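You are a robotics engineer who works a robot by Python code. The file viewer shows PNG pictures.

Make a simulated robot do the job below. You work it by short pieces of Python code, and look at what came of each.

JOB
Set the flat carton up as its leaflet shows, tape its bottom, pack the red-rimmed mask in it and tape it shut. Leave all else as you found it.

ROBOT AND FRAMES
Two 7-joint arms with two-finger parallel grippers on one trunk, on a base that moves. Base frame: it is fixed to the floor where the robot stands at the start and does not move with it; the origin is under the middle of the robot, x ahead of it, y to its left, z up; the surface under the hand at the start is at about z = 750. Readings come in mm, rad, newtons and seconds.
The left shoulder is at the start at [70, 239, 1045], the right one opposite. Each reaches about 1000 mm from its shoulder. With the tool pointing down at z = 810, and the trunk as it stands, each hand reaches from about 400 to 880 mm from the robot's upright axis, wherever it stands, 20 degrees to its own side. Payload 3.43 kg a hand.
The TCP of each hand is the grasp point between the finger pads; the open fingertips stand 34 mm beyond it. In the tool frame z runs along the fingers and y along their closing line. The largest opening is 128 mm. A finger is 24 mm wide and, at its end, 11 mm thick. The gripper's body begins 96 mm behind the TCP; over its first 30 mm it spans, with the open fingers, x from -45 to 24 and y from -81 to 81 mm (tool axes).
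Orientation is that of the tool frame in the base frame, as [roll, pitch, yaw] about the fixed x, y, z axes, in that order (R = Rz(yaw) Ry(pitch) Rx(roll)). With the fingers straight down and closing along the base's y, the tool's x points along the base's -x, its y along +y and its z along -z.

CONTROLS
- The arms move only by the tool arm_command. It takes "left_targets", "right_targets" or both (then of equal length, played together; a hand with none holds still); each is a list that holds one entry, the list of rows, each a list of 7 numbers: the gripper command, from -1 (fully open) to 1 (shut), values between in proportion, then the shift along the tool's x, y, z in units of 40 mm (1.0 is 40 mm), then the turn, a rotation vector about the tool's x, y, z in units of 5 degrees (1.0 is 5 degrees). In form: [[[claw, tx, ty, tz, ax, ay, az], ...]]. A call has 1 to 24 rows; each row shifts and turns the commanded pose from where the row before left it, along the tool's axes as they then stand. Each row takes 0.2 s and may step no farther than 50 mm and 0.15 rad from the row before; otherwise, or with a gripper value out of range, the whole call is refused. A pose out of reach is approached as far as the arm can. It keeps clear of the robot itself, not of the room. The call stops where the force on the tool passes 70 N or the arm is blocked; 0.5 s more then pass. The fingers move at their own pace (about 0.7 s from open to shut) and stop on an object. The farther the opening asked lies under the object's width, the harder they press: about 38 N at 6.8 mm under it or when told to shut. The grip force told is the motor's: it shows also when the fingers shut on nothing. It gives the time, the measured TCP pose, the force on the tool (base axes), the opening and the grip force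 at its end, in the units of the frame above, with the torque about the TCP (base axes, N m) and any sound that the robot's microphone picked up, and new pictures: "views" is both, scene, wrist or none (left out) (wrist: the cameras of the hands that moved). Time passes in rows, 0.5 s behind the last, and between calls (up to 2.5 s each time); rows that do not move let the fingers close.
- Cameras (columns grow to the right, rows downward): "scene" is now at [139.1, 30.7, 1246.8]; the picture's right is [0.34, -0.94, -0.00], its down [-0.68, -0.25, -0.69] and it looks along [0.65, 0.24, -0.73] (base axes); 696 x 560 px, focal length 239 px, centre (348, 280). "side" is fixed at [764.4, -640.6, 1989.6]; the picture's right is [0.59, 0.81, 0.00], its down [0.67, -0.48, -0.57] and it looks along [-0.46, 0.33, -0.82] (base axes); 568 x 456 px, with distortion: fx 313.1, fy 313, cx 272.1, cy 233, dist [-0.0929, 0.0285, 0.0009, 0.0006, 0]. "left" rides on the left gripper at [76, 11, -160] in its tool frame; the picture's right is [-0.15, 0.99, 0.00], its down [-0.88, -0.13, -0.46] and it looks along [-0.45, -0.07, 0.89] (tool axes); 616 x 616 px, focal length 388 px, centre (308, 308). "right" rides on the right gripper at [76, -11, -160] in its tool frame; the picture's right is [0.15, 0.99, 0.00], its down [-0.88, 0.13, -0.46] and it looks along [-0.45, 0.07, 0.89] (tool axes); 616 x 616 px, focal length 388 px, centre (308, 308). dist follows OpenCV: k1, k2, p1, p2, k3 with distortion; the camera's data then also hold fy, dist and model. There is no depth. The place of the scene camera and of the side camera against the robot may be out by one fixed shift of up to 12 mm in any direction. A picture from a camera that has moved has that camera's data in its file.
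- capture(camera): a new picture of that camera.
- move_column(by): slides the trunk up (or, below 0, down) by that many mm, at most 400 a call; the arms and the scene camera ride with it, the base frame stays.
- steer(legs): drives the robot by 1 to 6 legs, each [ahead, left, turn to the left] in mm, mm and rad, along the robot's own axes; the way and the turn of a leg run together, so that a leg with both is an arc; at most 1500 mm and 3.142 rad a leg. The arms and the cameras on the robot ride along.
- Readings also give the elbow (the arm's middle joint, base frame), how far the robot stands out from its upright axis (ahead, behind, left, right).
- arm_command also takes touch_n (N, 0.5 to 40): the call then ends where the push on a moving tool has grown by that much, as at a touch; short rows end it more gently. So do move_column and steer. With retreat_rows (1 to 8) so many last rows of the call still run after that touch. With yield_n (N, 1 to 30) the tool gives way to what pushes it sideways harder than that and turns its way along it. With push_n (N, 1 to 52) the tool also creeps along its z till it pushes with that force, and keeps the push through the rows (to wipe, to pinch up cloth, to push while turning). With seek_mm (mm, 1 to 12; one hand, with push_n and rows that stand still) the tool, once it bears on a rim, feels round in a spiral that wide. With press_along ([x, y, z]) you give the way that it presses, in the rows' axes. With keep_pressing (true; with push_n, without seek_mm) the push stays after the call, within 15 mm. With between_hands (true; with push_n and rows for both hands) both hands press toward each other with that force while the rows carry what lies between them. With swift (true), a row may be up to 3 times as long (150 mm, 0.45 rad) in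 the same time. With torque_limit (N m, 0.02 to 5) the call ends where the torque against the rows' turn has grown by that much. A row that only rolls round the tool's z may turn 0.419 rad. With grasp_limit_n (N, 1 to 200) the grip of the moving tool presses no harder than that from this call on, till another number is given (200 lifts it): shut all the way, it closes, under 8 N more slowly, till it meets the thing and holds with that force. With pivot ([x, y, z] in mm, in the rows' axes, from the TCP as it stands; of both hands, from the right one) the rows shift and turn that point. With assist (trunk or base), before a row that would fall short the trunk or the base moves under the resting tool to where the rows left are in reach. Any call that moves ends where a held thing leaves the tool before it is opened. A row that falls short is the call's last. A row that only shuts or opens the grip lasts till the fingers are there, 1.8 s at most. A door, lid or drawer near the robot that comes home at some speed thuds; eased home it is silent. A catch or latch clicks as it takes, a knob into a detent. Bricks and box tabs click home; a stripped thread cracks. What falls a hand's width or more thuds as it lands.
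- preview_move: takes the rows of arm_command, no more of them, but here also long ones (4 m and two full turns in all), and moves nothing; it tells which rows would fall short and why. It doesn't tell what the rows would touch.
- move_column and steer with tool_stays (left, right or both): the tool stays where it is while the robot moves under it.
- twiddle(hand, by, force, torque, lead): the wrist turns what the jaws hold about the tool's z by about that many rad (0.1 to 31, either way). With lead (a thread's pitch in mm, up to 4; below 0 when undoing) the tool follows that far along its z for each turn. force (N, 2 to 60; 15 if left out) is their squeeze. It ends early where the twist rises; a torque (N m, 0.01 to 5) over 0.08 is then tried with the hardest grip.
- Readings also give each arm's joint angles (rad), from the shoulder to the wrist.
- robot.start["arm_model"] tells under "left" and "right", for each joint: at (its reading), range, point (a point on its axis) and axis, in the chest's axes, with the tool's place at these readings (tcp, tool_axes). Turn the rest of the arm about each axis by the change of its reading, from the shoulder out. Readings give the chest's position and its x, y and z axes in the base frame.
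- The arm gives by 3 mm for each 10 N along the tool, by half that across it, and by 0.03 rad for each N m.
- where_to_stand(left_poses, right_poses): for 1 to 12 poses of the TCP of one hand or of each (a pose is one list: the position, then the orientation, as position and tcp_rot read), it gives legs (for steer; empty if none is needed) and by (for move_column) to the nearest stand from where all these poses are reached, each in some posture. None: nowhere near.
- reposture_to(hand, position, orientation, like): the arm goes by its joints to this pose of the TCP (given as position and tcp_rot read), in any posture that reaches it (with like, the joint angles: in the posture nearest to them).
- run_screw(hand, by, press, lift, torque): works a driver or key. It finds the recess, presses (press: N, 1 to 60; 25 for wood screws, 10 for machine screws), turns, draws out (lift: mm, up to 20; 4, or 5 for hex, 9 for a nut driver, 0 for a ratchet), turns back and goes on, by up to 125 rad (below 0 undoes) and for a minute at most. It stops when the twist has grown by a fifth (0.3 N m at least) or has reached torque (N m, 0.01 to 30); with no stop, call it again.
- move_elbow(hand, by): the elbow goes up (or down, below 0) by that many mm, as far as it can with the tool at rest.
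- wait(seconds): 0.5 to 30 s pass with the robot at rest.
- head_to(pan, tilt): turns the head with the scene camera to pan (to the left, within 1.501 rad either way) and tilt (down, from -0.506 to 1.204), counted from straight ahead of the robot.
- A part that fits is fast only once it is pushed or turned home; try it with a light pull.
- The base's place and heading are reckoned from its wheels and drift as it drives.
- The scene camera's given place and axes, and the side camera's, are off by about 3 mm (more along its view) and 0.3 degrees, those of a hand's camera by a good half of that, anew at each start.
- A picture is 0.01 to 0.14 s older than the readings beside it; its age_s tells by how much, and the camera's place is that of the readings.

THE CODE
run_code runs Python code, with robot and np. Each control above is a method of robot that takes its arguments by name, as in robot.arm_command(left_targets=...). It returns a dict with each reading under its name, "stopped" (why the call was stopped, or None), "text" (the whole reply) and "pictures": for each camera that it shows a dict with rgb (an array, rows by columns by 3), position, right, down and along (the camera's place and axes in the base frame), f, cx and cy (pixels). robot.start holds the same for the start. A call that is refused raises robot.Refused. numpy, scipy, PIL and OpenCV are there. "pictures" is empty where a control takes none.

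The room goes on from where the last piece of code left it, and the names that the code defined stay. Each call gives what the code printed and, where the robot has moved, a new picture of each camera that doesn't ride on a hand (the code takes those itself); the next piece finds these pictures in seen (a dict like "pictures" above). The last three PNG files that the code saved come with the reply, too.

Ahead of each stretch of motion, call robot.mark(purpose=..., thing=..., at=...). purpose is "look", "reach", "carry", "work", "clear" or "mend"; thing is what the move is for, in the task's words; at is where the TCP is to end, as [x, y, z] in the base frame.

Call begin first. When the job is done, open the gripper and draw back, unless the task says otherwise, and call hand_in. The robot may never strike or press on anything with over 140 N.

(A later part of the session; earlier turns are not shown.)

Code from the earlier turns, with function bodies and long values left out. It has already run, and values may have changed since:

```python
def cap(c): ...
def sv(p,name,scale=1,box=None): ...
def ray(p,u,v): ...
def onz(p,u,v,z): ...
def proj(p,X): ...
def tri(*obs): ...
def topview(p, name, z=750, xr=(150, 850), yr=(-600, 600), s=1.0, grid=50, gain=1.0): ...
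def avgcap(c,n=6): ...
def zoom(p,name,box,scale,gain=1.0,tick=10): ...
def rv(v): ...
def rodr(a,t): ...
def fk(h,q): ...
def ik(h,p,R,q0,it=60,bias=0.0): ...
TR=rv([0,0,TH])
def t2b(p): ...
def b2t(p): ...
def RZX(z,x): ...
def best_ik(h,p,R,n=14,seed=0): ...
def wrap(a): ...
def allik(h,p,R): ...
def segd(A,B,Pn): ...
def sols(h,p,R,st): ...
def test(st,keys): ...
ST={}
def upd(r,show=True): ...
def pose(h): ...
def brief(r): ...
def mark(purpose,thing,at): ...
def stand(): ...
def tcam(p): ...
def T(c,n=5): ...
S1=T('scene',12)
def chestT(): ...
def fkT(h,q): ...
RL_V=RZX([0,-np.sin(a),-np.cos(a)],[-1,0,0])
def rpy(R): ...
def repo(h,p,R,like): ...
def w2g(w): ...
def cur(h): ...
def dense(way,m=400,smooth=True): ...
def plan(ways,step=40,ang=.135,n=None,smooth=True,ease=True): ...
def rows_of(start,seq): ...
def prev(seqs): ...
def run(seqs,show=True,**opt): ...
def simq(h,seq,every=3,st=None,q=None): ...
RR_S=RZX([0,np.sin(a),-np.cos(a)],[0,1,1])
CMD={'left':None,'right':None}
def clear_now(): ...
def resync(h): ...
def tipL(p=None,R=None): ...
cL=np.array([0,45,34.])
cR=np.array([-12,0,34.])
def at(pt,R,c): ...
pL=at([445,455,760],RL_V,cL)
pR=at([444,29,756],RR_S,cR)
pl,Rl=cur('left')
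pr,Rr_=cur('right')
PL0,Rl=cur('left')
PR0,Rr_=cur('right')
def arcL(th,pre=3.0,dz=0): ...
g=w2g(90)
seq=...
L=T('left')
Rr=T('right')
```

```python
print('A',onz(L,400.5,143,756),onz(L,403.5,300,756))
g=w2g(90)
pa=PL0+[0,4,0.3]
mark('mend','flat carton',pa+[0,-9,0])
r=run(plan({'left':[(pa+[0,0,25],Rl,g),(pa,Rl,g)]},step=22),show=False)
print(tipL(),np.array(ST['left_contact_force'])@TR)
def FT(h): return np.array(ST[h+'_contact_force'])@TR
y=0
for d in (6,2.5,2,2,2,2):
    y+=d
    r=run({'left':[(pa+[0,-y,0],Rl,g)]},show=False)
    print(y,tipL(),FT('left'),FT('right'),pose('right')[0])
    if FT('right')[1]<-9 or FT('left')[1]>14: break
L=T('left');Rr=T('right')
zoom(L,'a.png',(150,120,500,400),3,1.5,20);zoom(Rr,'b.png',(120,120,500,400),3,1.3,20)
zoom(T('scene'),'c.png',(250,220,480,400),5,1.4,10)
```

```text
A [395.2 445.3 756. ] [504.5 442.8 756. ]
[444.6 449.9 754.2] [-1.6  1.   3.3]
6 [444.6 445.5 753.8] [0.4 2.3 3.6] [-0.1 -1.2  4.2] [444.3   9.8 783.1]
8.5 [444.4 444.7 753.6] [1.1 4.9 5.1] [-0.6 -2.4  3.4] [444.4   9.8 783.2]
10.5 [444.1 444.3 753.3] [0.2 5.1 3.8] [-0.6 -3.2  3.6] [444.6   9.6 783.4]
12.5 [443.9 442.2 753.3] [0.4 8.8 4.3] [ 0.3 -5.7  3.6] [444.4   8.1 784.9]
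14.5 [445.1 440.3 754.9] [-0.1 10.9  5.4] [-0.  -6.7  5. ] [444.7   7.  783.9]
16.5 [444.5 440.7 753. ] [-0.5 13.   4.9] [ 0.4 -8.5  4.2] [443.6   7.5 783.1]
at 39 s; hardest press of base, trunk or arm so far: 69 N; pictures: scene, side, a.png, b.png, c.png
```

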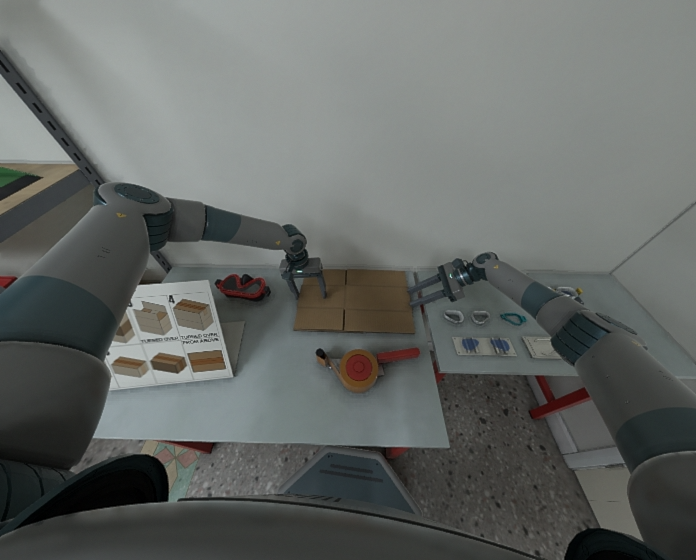

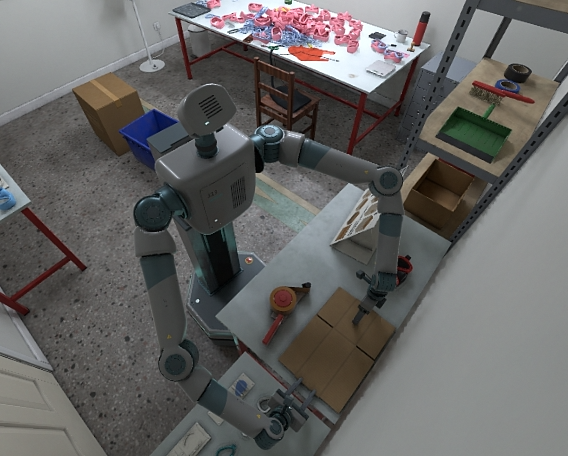

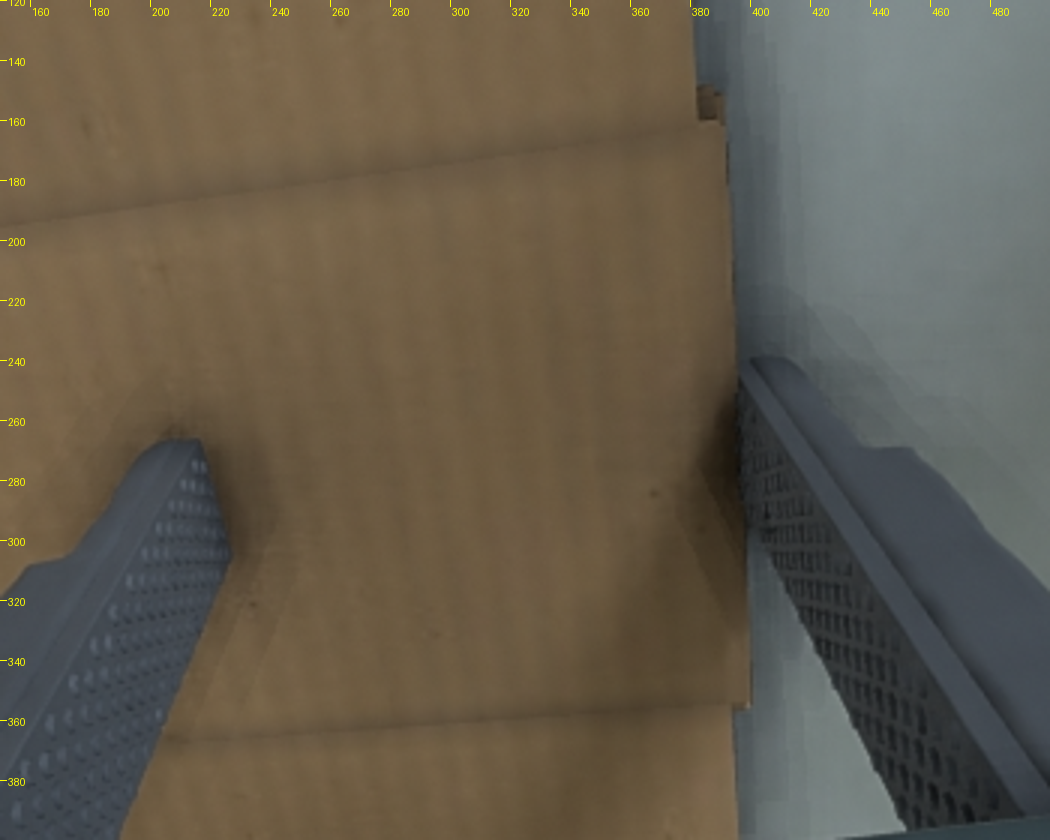

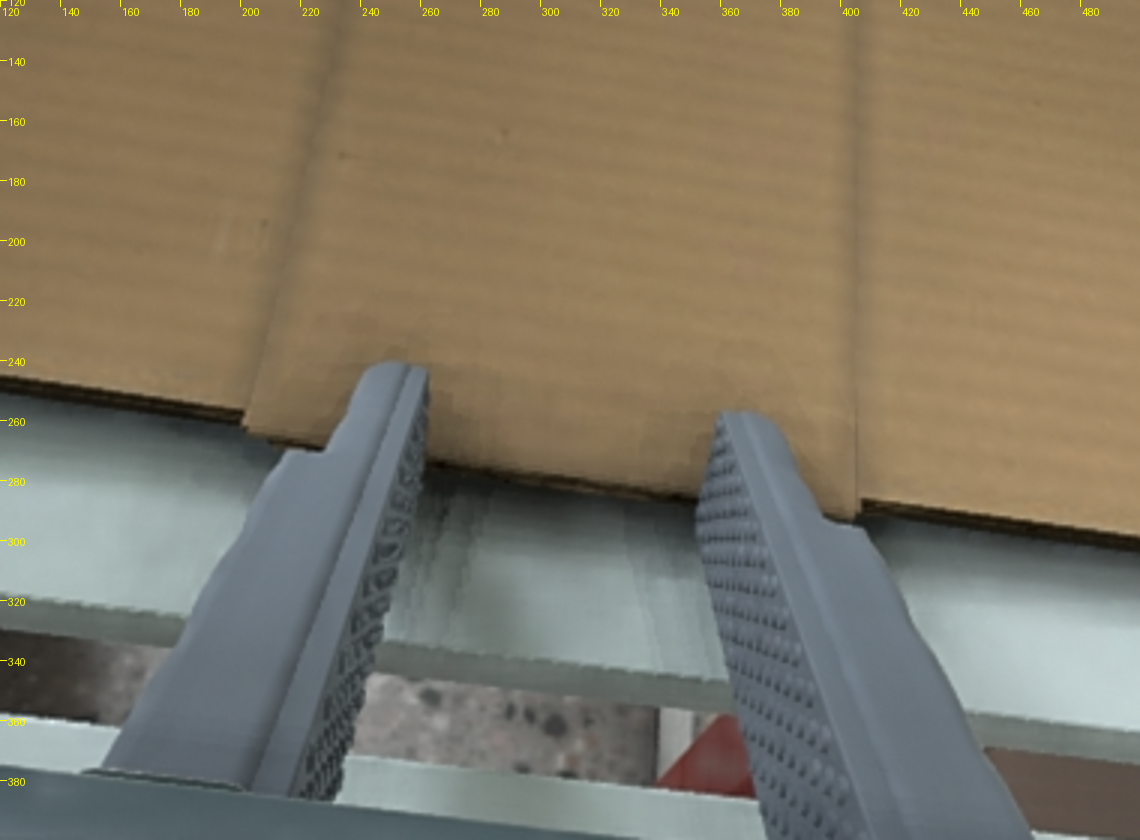

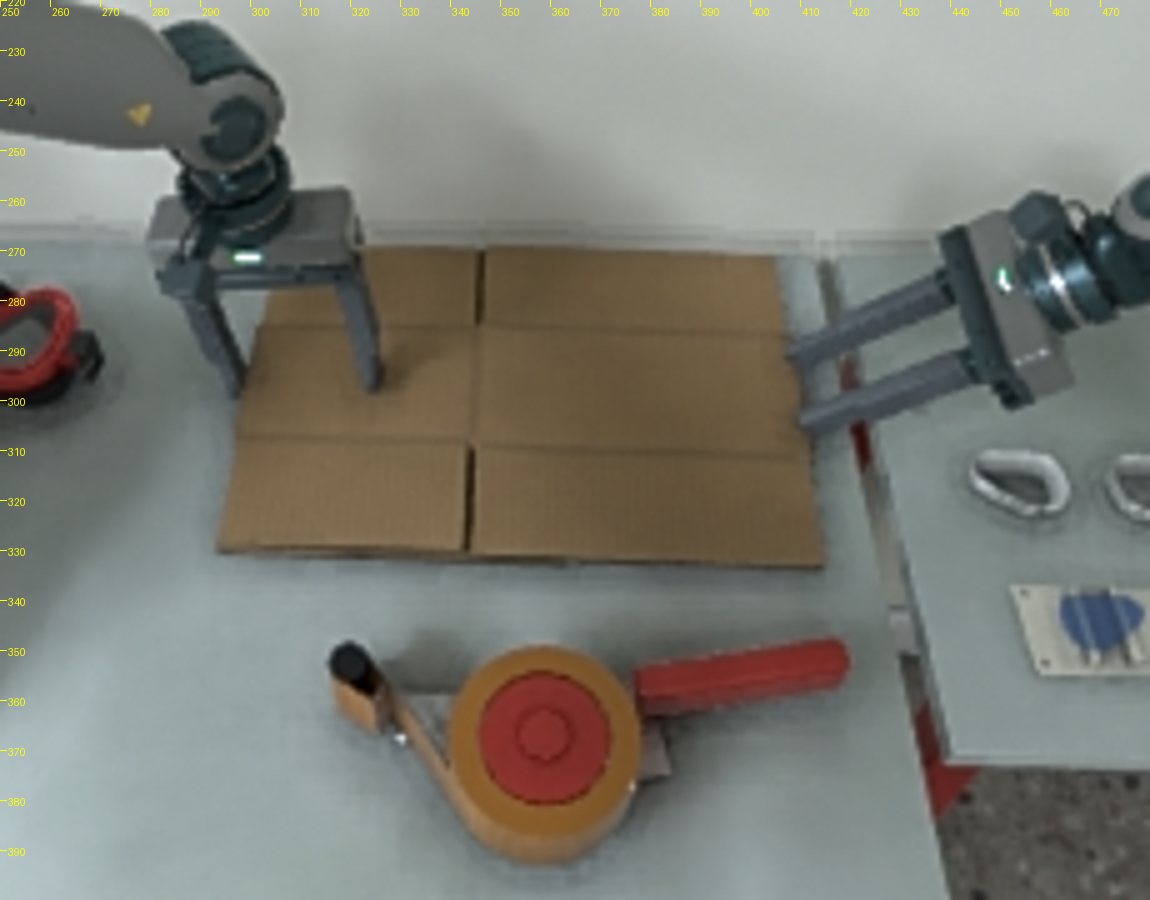

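```python
PL0,Rl=cur('left')
seq=[(PL0+[0,-2,0],Rl,g)]+[(arcL(t,3),Rl,g) for t in (0.5,1.5,3,5,7.5,10,13,16,19,22,25)]
mark('work','flat carton',seq[-1][0])
r=run({'left':seq})
L=T('left');Rr=T('right')
zoom(L,'a.png',(0,0,616,460),1.8,1.5,20);zoom(Rr,'b.png',(0,0,616,460),1.8,1.3,20)
zoom(T('scene'),'c.png',(250,220,480,400),5,1.4,10)
```

```text
t 42.1 stopped: None
  left [444.8 377.6 890.8] z [-0.0, -0.07, -1.0] x [-1.0, 0.0, 0.0] F [-0.9 20.8  4.8] T [0.95, -0.09, -0.05] w 92.8 g 9.7 
     q [1.68, 0.51, -2.14, 1.52, -1.39, 1.01, -2.12] E [ 264.  634. 1289.]
  right [443.8   1.4 782.8] z [0.0, 0.76, -0.65] x [0.0, 0.65, 0.76] F [  0.2 -16.6   2.1] T [-0.42, -0.01, 0.08] w 50.0 g 0.1 
     q [0.99, 0.52, -1.24, 0.84, -1.05, 1.21, -1.69] E [ 124. -212. 1058.]
   left joints allow a turn about the tool's z of: [0.873, -5.236] | hardest press of base, trunk or arm so far: 69 N | stops so far: 1
   err left [ 0.9 10.  -0.4] [0.036, 0.001, 0.004]
at 42 s; hardest press of base, trunk or arm so far: 69 N; pictures: scene, side, a.png, b.png, c.png
```

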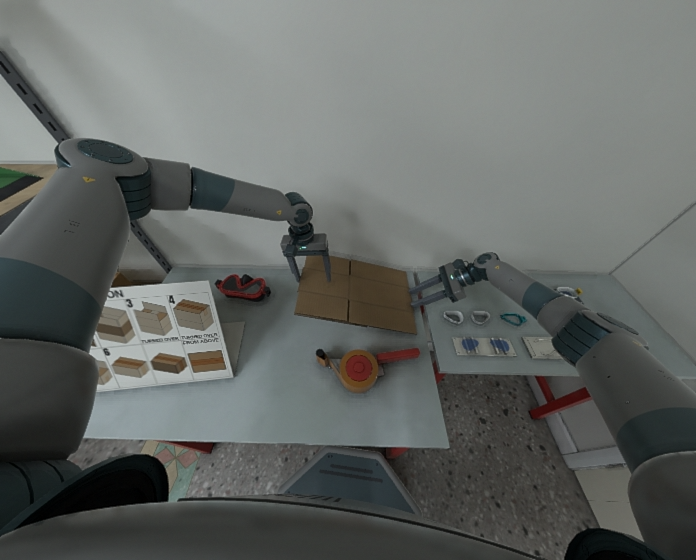

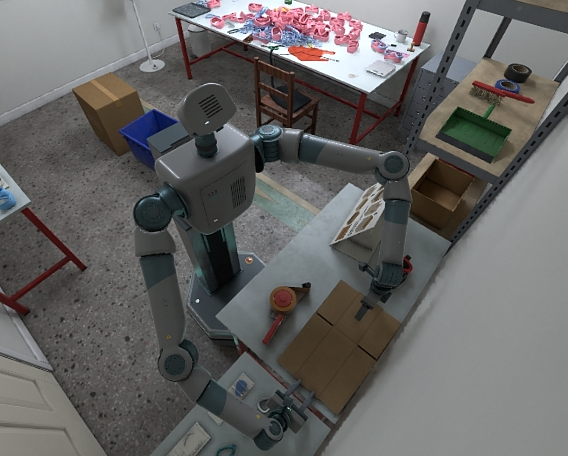

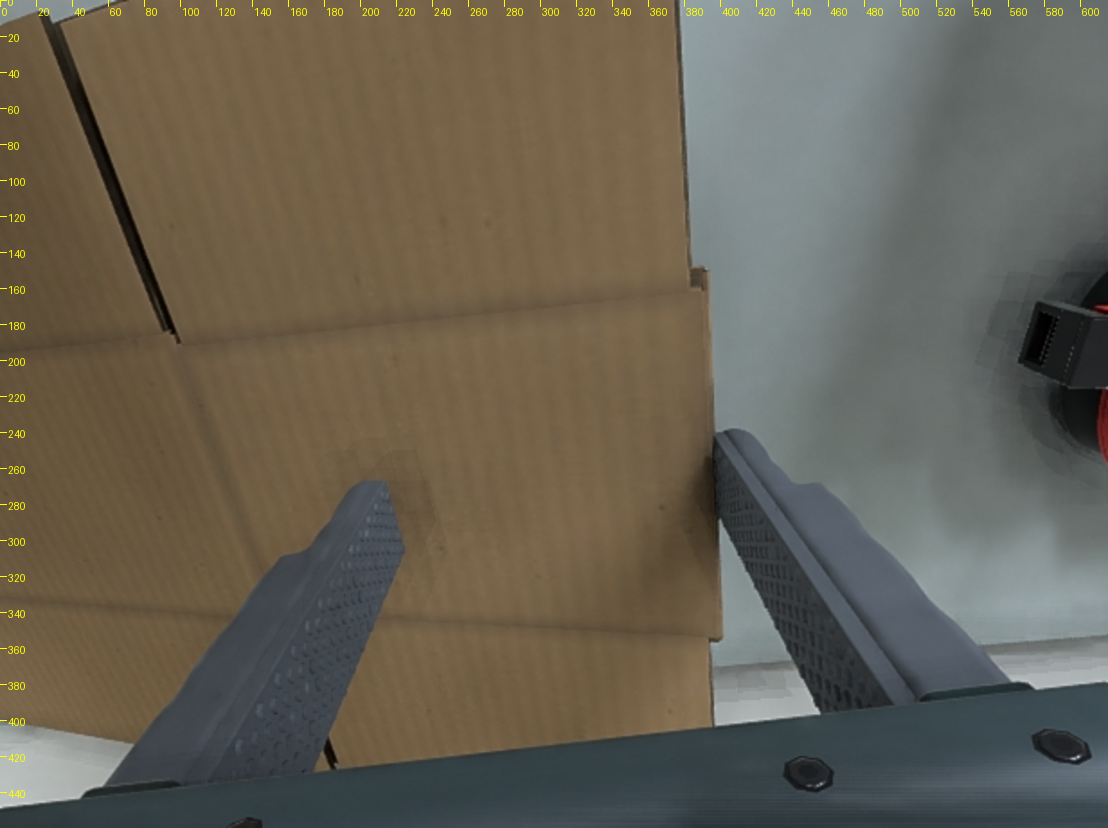

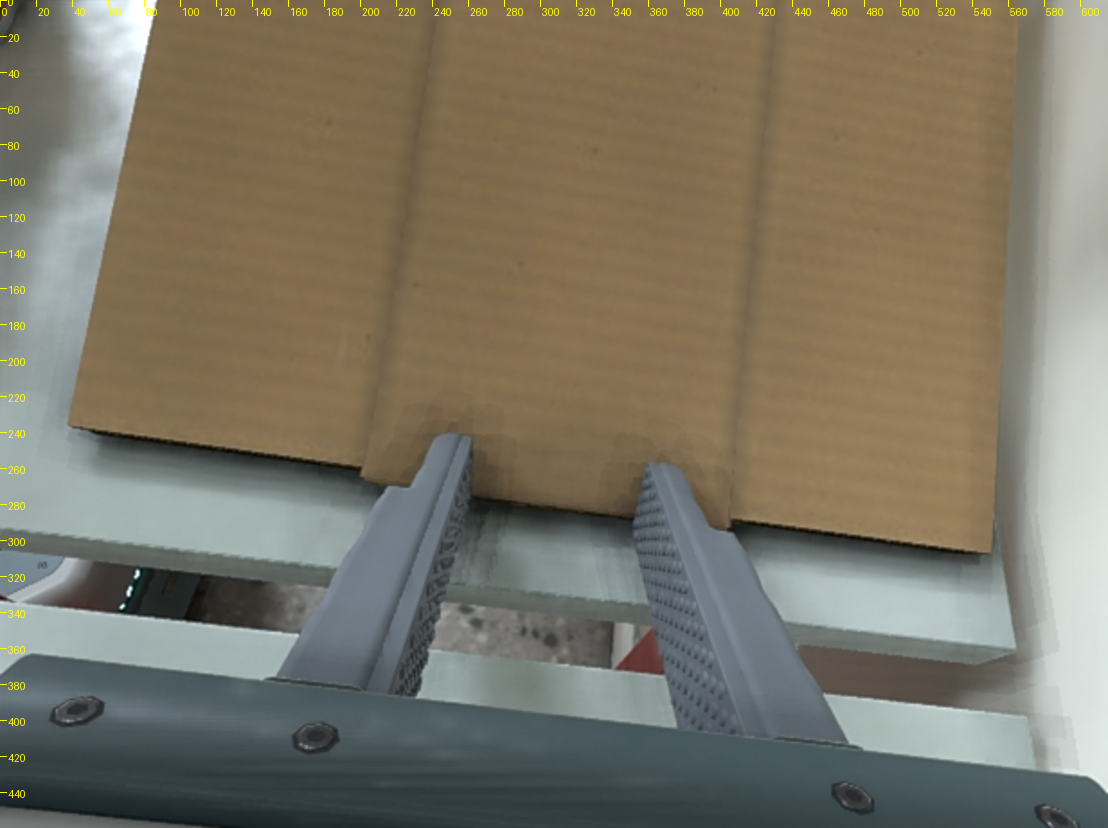

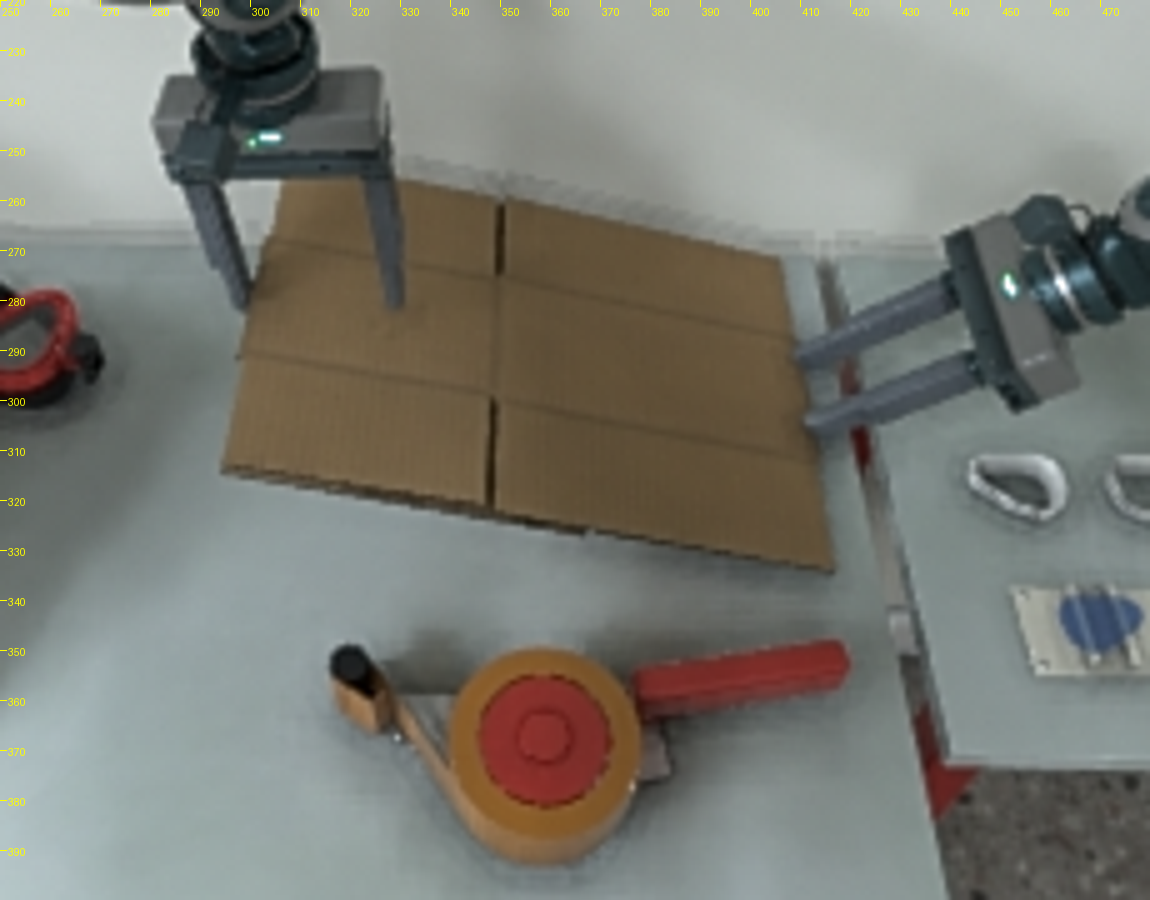

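```python
S4=T('scene',12); D4=T('side',12)
zoom(S4,'a.png',(288,295,425,345),9,1.8,10)
zoom(S1,'b.png',(288,305,425,355),9,1.8,10)
zoom(D4,'c.png',(270,270,410,420),7,1.8,10)
```

```text
at 42 s; hardest press of base, trunk or arm so far: 69 N; pictures: a.png, b.png, c.png
```

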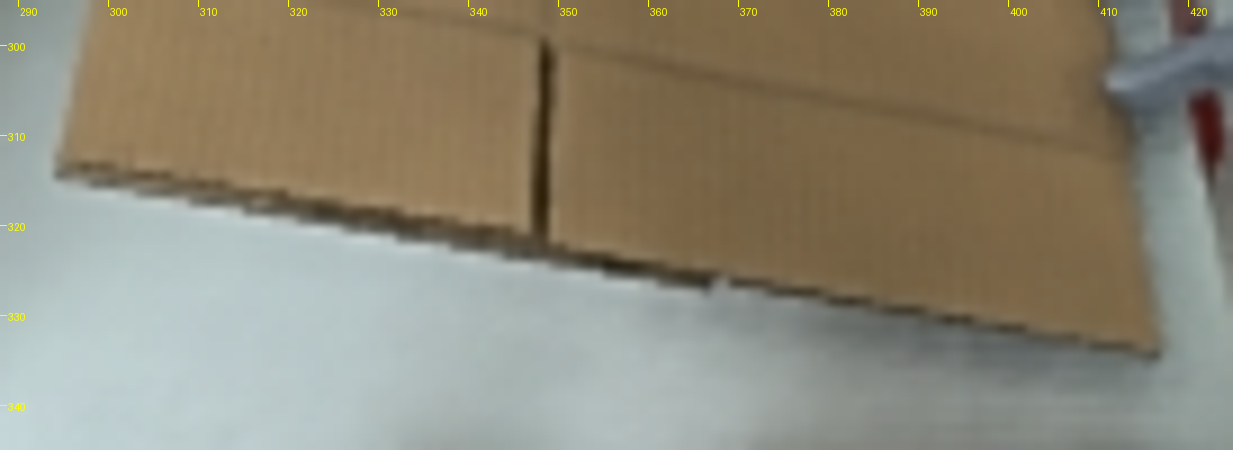

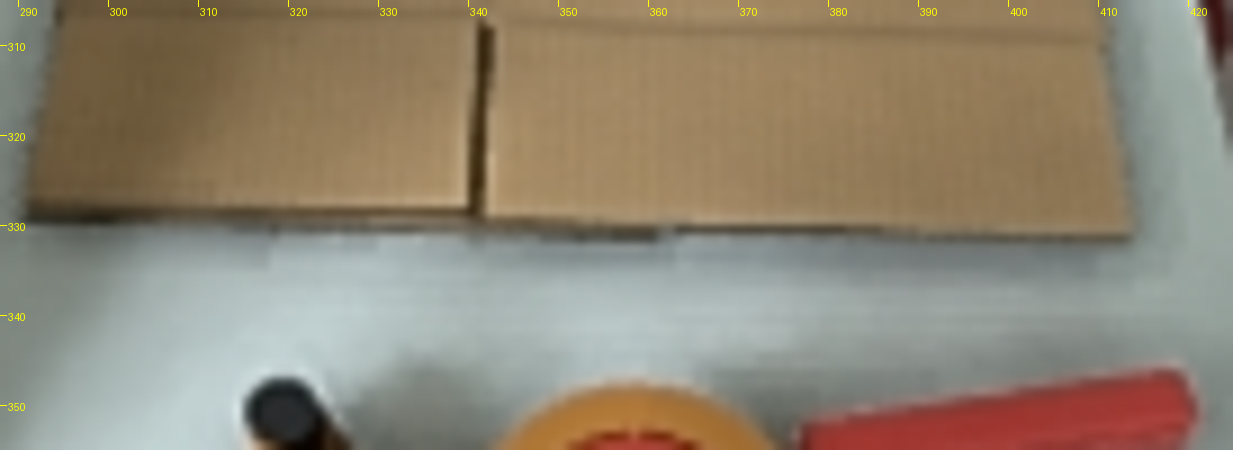

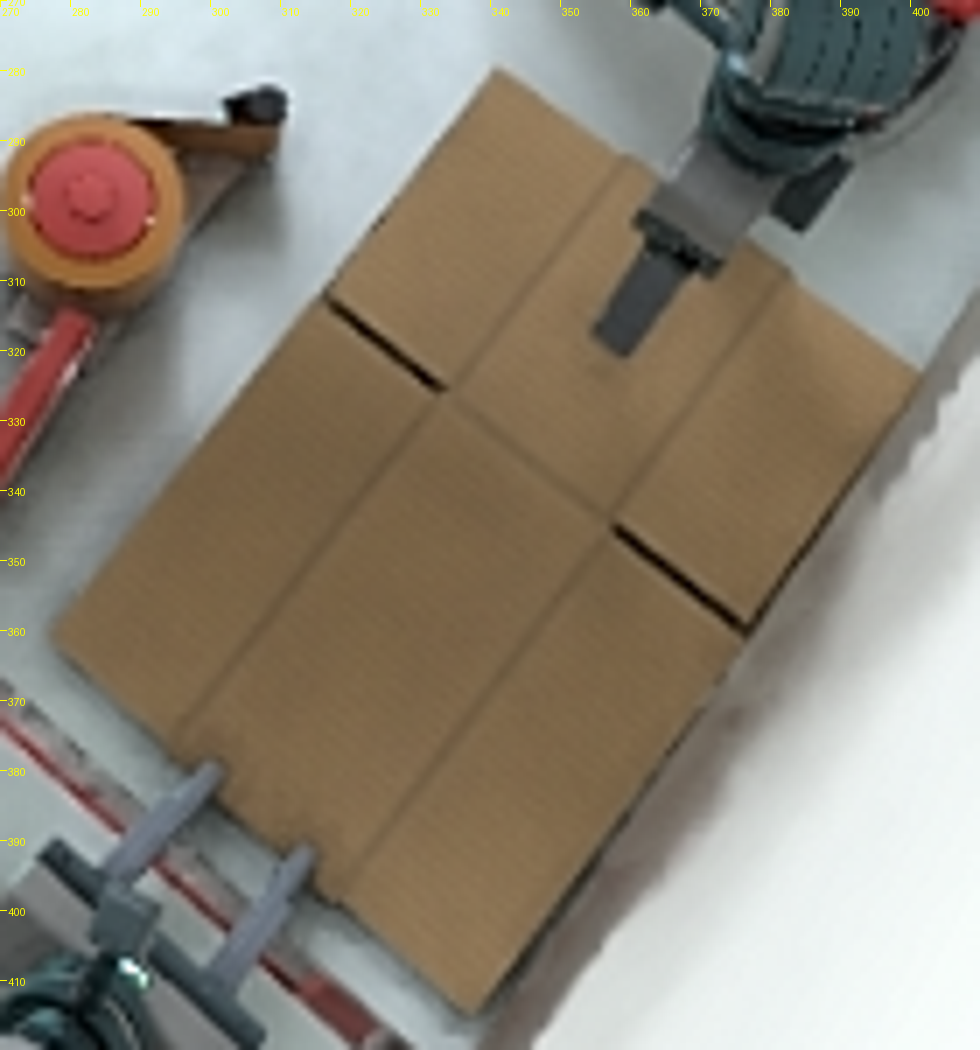

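```python
mark('work','flat carton',arcL(40,3))
for ths in ((27,29,31,33),(35,37,39)):
    r=run({'left':[(arcL(t,3),Rl,g) for t in ths]},show=False)
    print(ths[-1],r['stopped'],tipL(),FT('left'),FT('right'),pose('right')[0],ST['left_gripper_width'])
    if FT('left')[1]<18: break
L=T('left');Rr=T('right')
zoom(L,'a.png',(0,0,616,460),1.8,1.5,20);zoom(Rr,'b.png',(0,0,616,460),1.8,1.3,20)
zoom(T('scene'),'c.png',(250,200,480,380),5,1.4,10)
```

```text
33 None [445.8 409.6 885.2] [-0.  27.   9.2] [ -0.5 -20.6   2. ] [444.3  -0.7 782.8] 93.4
39 None [443.  396.4 908.7] [ 0.1 34.2 12.5] [  1.5 -23.8   2.5] [444.   -1.7 783.8] 94.5
at 45 s; hardest press of base, trunk or arm so far: 69 N; pictures: scene, side, a.png, b.png, c.png
```

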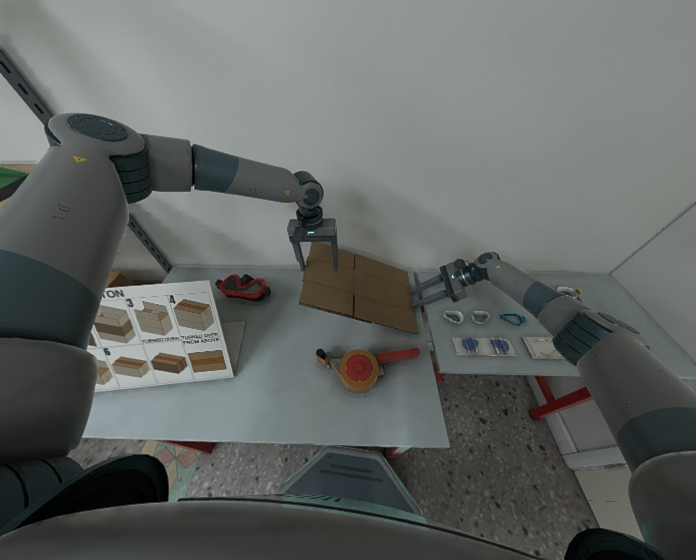

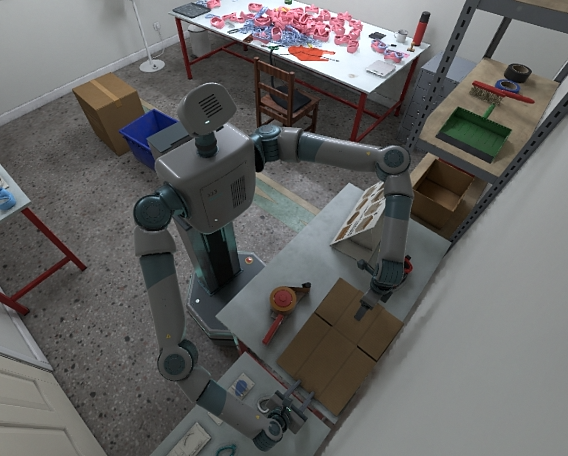

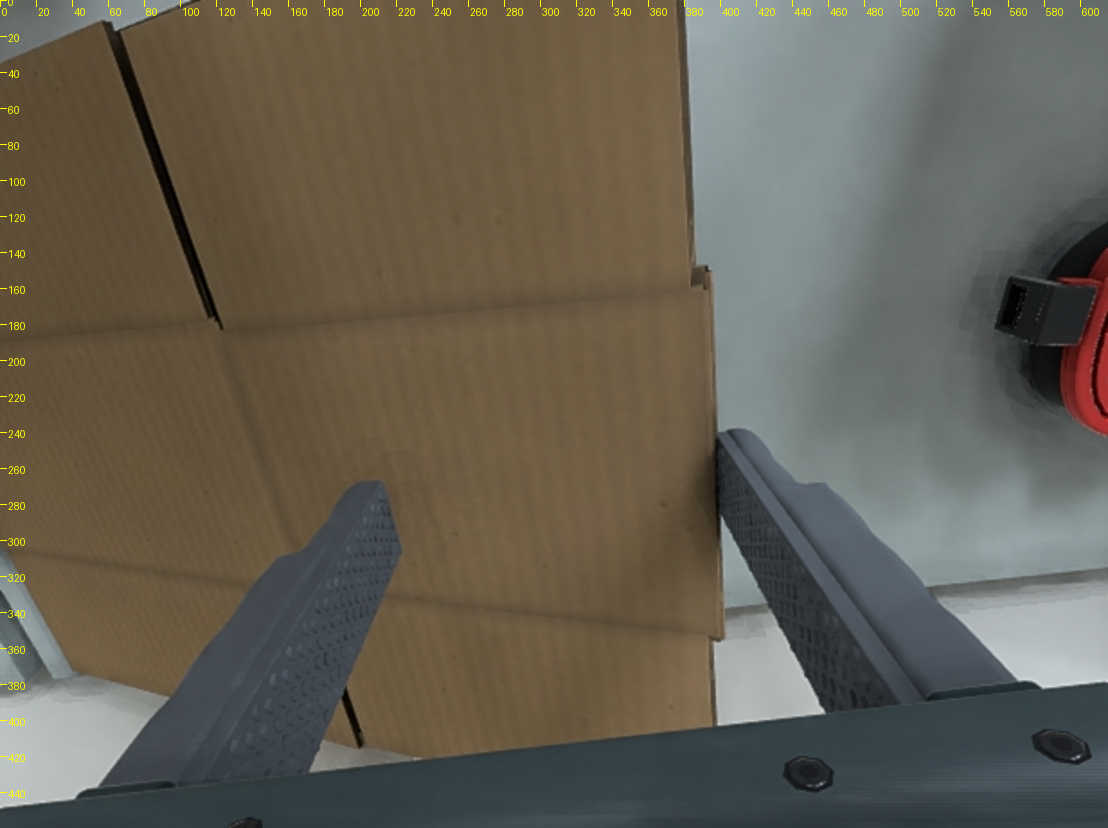

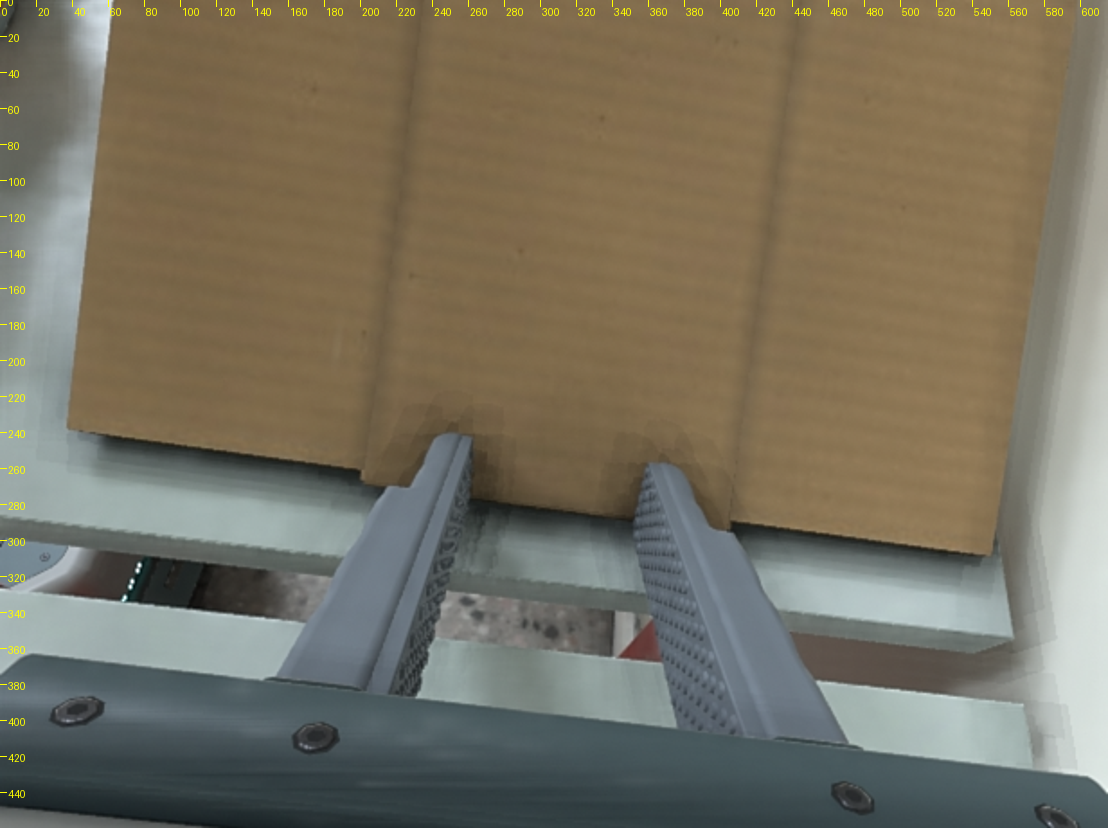

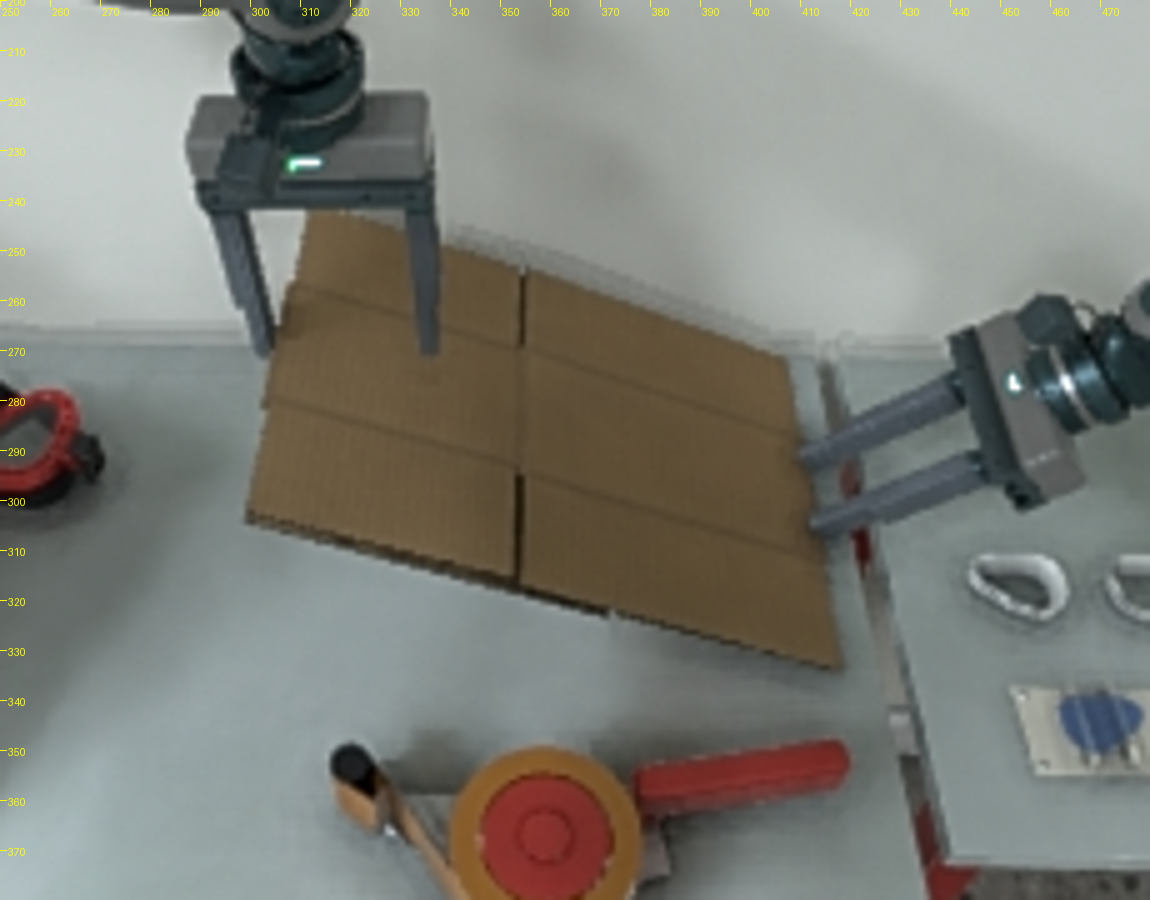

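```python
L=T('left',12)
zoom(L,'a.png',(370,135,420,185),14,2,5);zoom(L,'b.png',(370,225,430,370),7,2,5)
def toolcam(p,h):
    pp,R=pose(h); q=dict(p); q['position']=(p['position']-pp)@R
    for k in('right','down','along'): q[k]=p[k]@R
    return q
Lt=toolcam(L,'left'); print(Lt['position'])
a=onz(Lt,390.7,163.5,29.3);b=onz(Lt,399.3,355.3,29.3);print('first touch',a,b,np.linalg.norm(a-b))
print('pad tip',onz(Lt,398.5,240.5,34))
for z in (24,27,30,33):
    a=onz(Lt,390.5,160,z);b=onz(Lt,397,352.5,z);print(z,a,b,np.linalg.norm(a-b))
```

```text
[  73.3   12.  -159.3]
first touch [45.7 46.4 29.3] [-60.9  46.1  29.3] 106.64001889571216
pad tip [ 7.  49.4 34. ]
24 [48.  45.4 24. ] [-55.   43.9  24. ] 103.04496726919413
27 [47.6 46.  27. ] [-57.1  44.5  27. ] 104.73113991023905
30 [47.2 46.5 30. ] [-59.2  45.   30. ] 106.41731255128396
33 [46.8 47.1 33. ] [-61.3  45.5  33. ] 108.10348519232889
at 45 s; hardest press of base, trunk or arm so far: 69 N; pictures: a.png, b.png
```

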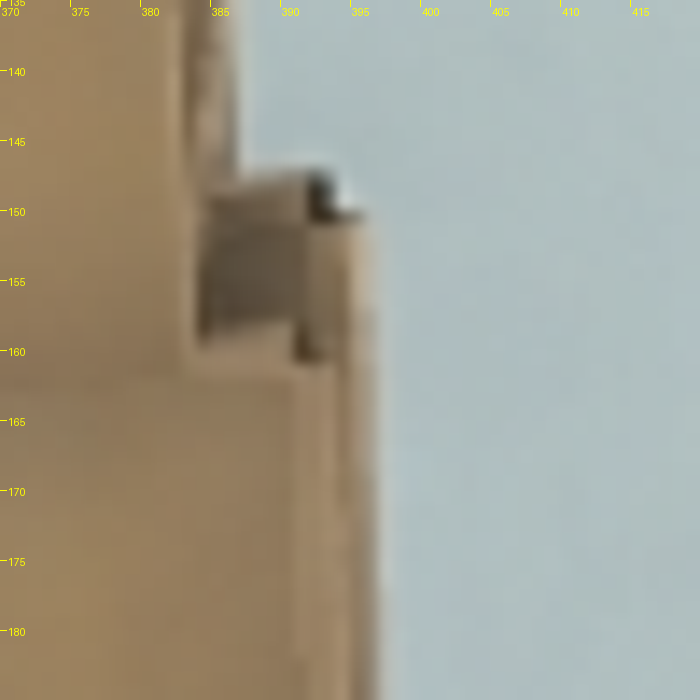

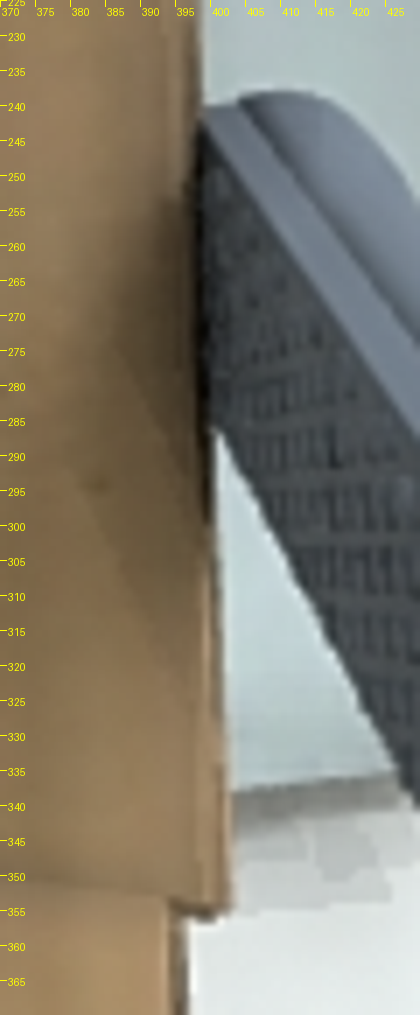

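```python
Cp=np.array([444,33,750.5])
def tiltL(deg):
    a=np.radians(deg); return RZX([0,-np.sin(a),-np.cos(a)],[-1,0,0])
def padpose(r,phi,R,w=90,du=0):
    f=np.radians(phi); pt=Cp+np.array([du,r*np.cos(f),r*np.sin(f)]); return (pt-R@np.array([0,w/2,34.]),R,w2g(w))
p,R=cur('left'); d=p+R@cL-Cp; print(np.hypot(d[1],d[2]),np.degrees(np.arctan2(d[2],d[1])))
seq=[padpose(390,23,R),padpose(397,21.5,R),padpose(401,18,R),padpose(403,13.5,R),padpose(403,9,R),padpose(403,5,R),padpose(403,2.7,R),padpose(404,1.4,R),padpose(407,1.2,R),padpose(413,1.2,R),
     padpose(416,1.3,tiltL(12)),padpose(416,0.9,tiltL(18)),padpose(415,0.6,tiltL(20))]
mark('mend','flat carton',seq[-1][0])
r=run({'left':seq}); print(tipL()); clear_now()
L=T('left',8)
zoom(L,'a.png',(300,120,480,380),4,1.8,10)
zoom(T('scene'),'c.png',(270,250,450,360),7,1.6,10)
```

```text
376.87214568923565 23.6874392779969
t 47.7 stopped: None
  left [444.8 417.9 802.8] z [-0.0, -0.35, -0.94] x [-1.0, -0.0, 0.0] F [ 0.1 -0.7  0.6] T [0.02, 0.01, 0.01] w 90.0 g 0.0 
     q [1.43, 0.69, -2.01, 1.42, -1.29, 0.79, -2.47] E [ 226.  699. 1201.]
  right [445.6  11.4 782. ] z [0.0, 0.77, -0.64] x [0.0, 0.64, 0.77] F [-0.5 -0.4  0.8] T [0.02, -0.0, 0.04] w 50.0 g 0.0 
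     q [0.98, 0.51, -1.23, 0.84, -1.04, 1.21, -1.7] E [ 122. -207. 1052.]
   left joints allow a turn about the tool's z of: [0.524, -5.76] | heard: thud | hardest press of base, trunk or arm so far: 69 N | stops so far: 1
   err left [0.8 0.6 0.6] [-0.004, 0.002, 0.002]
[444.7 448.4 755.4]
leaflet clearance left 141.0 62.0
at 48 s; hardest press of base, trunk or arm so far: 69 N; pictures: scene, side, a.png, c.png
```

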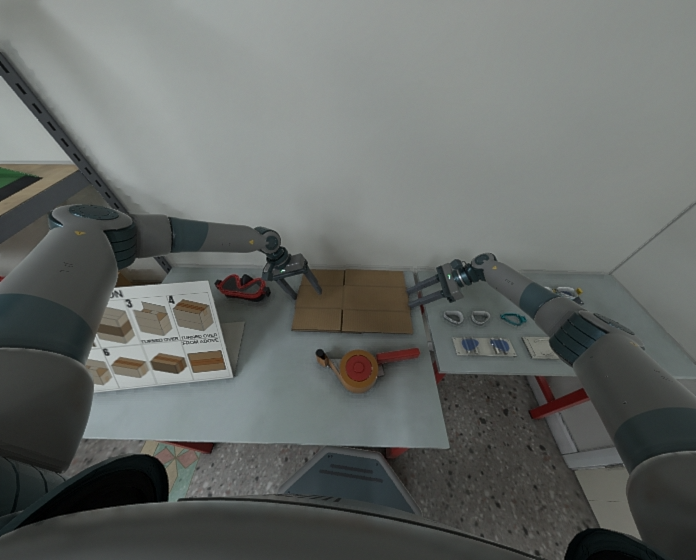

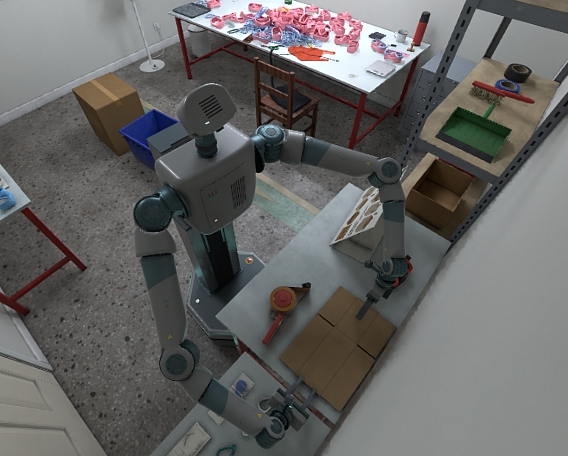

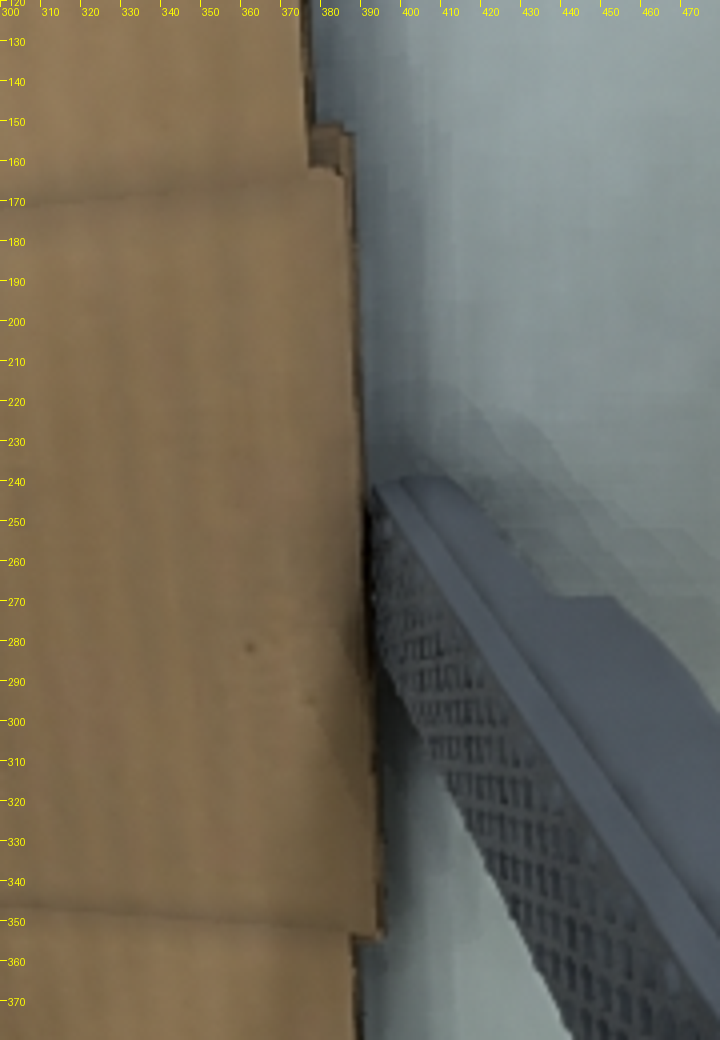

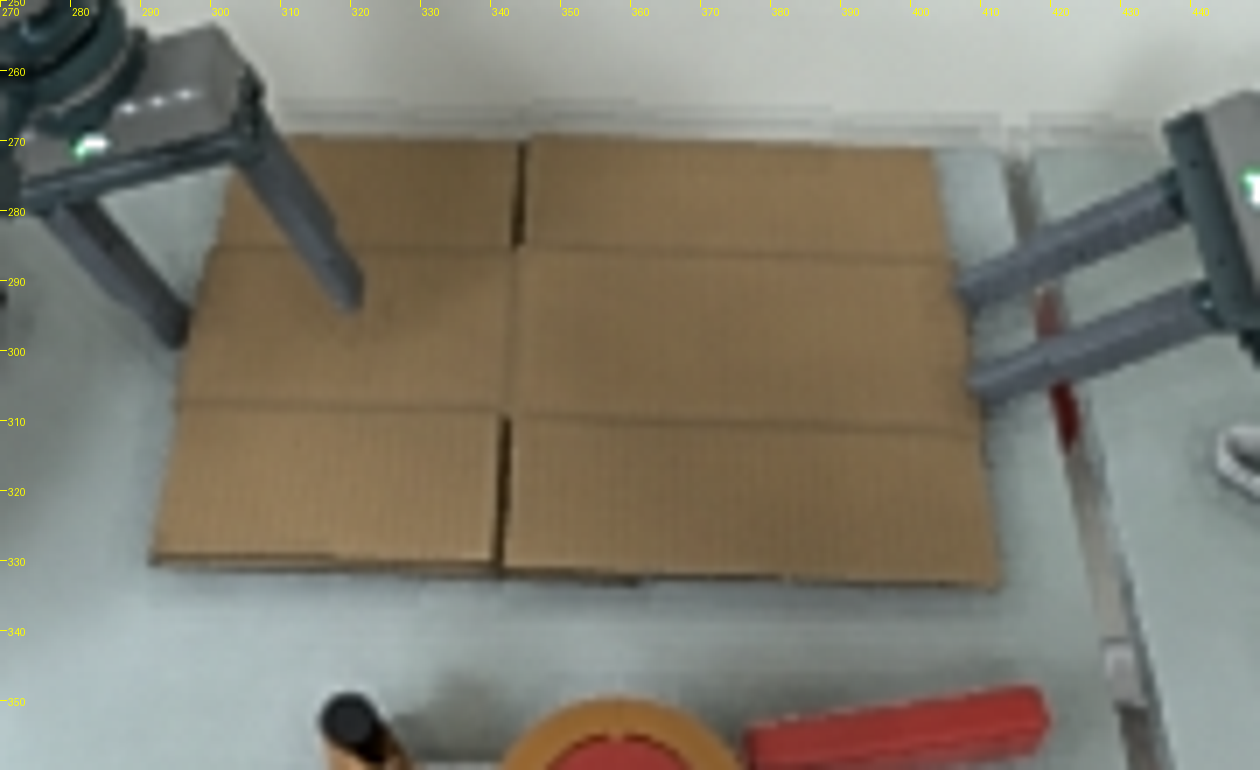

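```python
Rr=T('right',6)
zoom(Rr,'b.png',(180,220,440,320),4,1.5,10)
print(onz(Rr,204,250,761),onz(Rr,408,277,761))
Lt=T('left',6); print('A',onz(Lt,386,163.5,756.5),onz(Lt,393.5,352.5,756.5))
```

```text
[387.8  42.3 761. ] [499.1  43.2 761. ]
A [396.9 447.1 756.5] [503.6 446.  756.5]
at 48 s; hardest press of base, trunk or arm so far: 69 N; pictures: b.png
```

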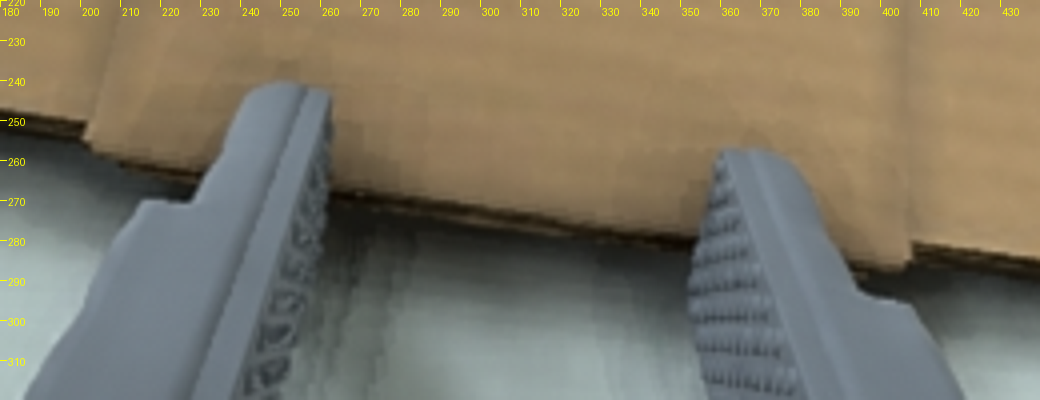

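```python
print(onz(Rr,201,256,761),onz(Rr,408,286,761))
resync('right'); pr,RRs=cur('right'); gr=w2g(50)
def rpose(v,z): return (at([445,v,z],RRs,cR),RRs,gr)
def lpose(v,z,tl,w=90): 
    R=tiltL(tl); return (np.array([446,v,z])-R@np.array([0,w/2,34.]),R,w2g(w))
sr=[rpose(29.5,757),rpose(32,762),rpose(36.5,762.5),rpose(36.5,759),rpose(36.5,756),rpose(36.5,753.5)]
sl=[lpose(450,755,19),lpose(451,755,17),lpose(451,754,15),lpose(451,753.4,14),lpose(451,753,13),lpose(451,752.8,13)]
mark('work','flat carton',sr[-1][0])
r=run({'left':sl,'right':sr}); print(tipL(),pose('right')[0]+pose('right')[1]@cR)
L=T('left',8)
zoom(L,'a.png',(300,120,480,380),4,1.8,10)
zoom(T('scene'),'c.png',(270,250,450,360),7,1.6,10)
```

```text
[386.9  38.5 761. ] [499.   37.6 761. ]
t 49.2 stopped: None
  left [446.  414.9 795.5] z [0.0, -0.23, -0.97] x [-1.0, -0.0, 0.0] F [ 0.3  0.1 -0.1] T [0.03, 0.0, 0.0] w 90.0 g 0.1 
     q [1.48, 0.61, -2.09, 1.42, -1.37, 0.81, -2.35] E [ 243.  673. 1212.]
  right [443.3  17.2 786.2] z [0.0, 0.77, -0.64] x [-0.0, 0.64, 0.77] F [-0.1 -1.8  2. ] T [0.05, -0.09, 0.0] w 50.0 g 0.1 
     q [0.98, 0.52, -1.23, 0.87, -1.05, 1.2, -1.68] E [ 122. -205. 1052.]
   left joints allow a turn about the tool's z of: [0.524, -5.585] | right joints allow a turn about the tool's z of: [5.236, -1.222] | hardest press of base, trunk or arm so far: 69 N | stops so far: 1
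   err left [-0.   0.1 -0.6] [-0.002, -0.0, 0.003]
   err right [-1.6 -0.9  1.7] [0.003, -0.002, -0.0]
[445.9 451.  752.2] [443.5  35.7 755.3]
at 49 s; hardest press of base, trunk or arm so far: 69 N; pictures: scene, side, a.png, c.png
```

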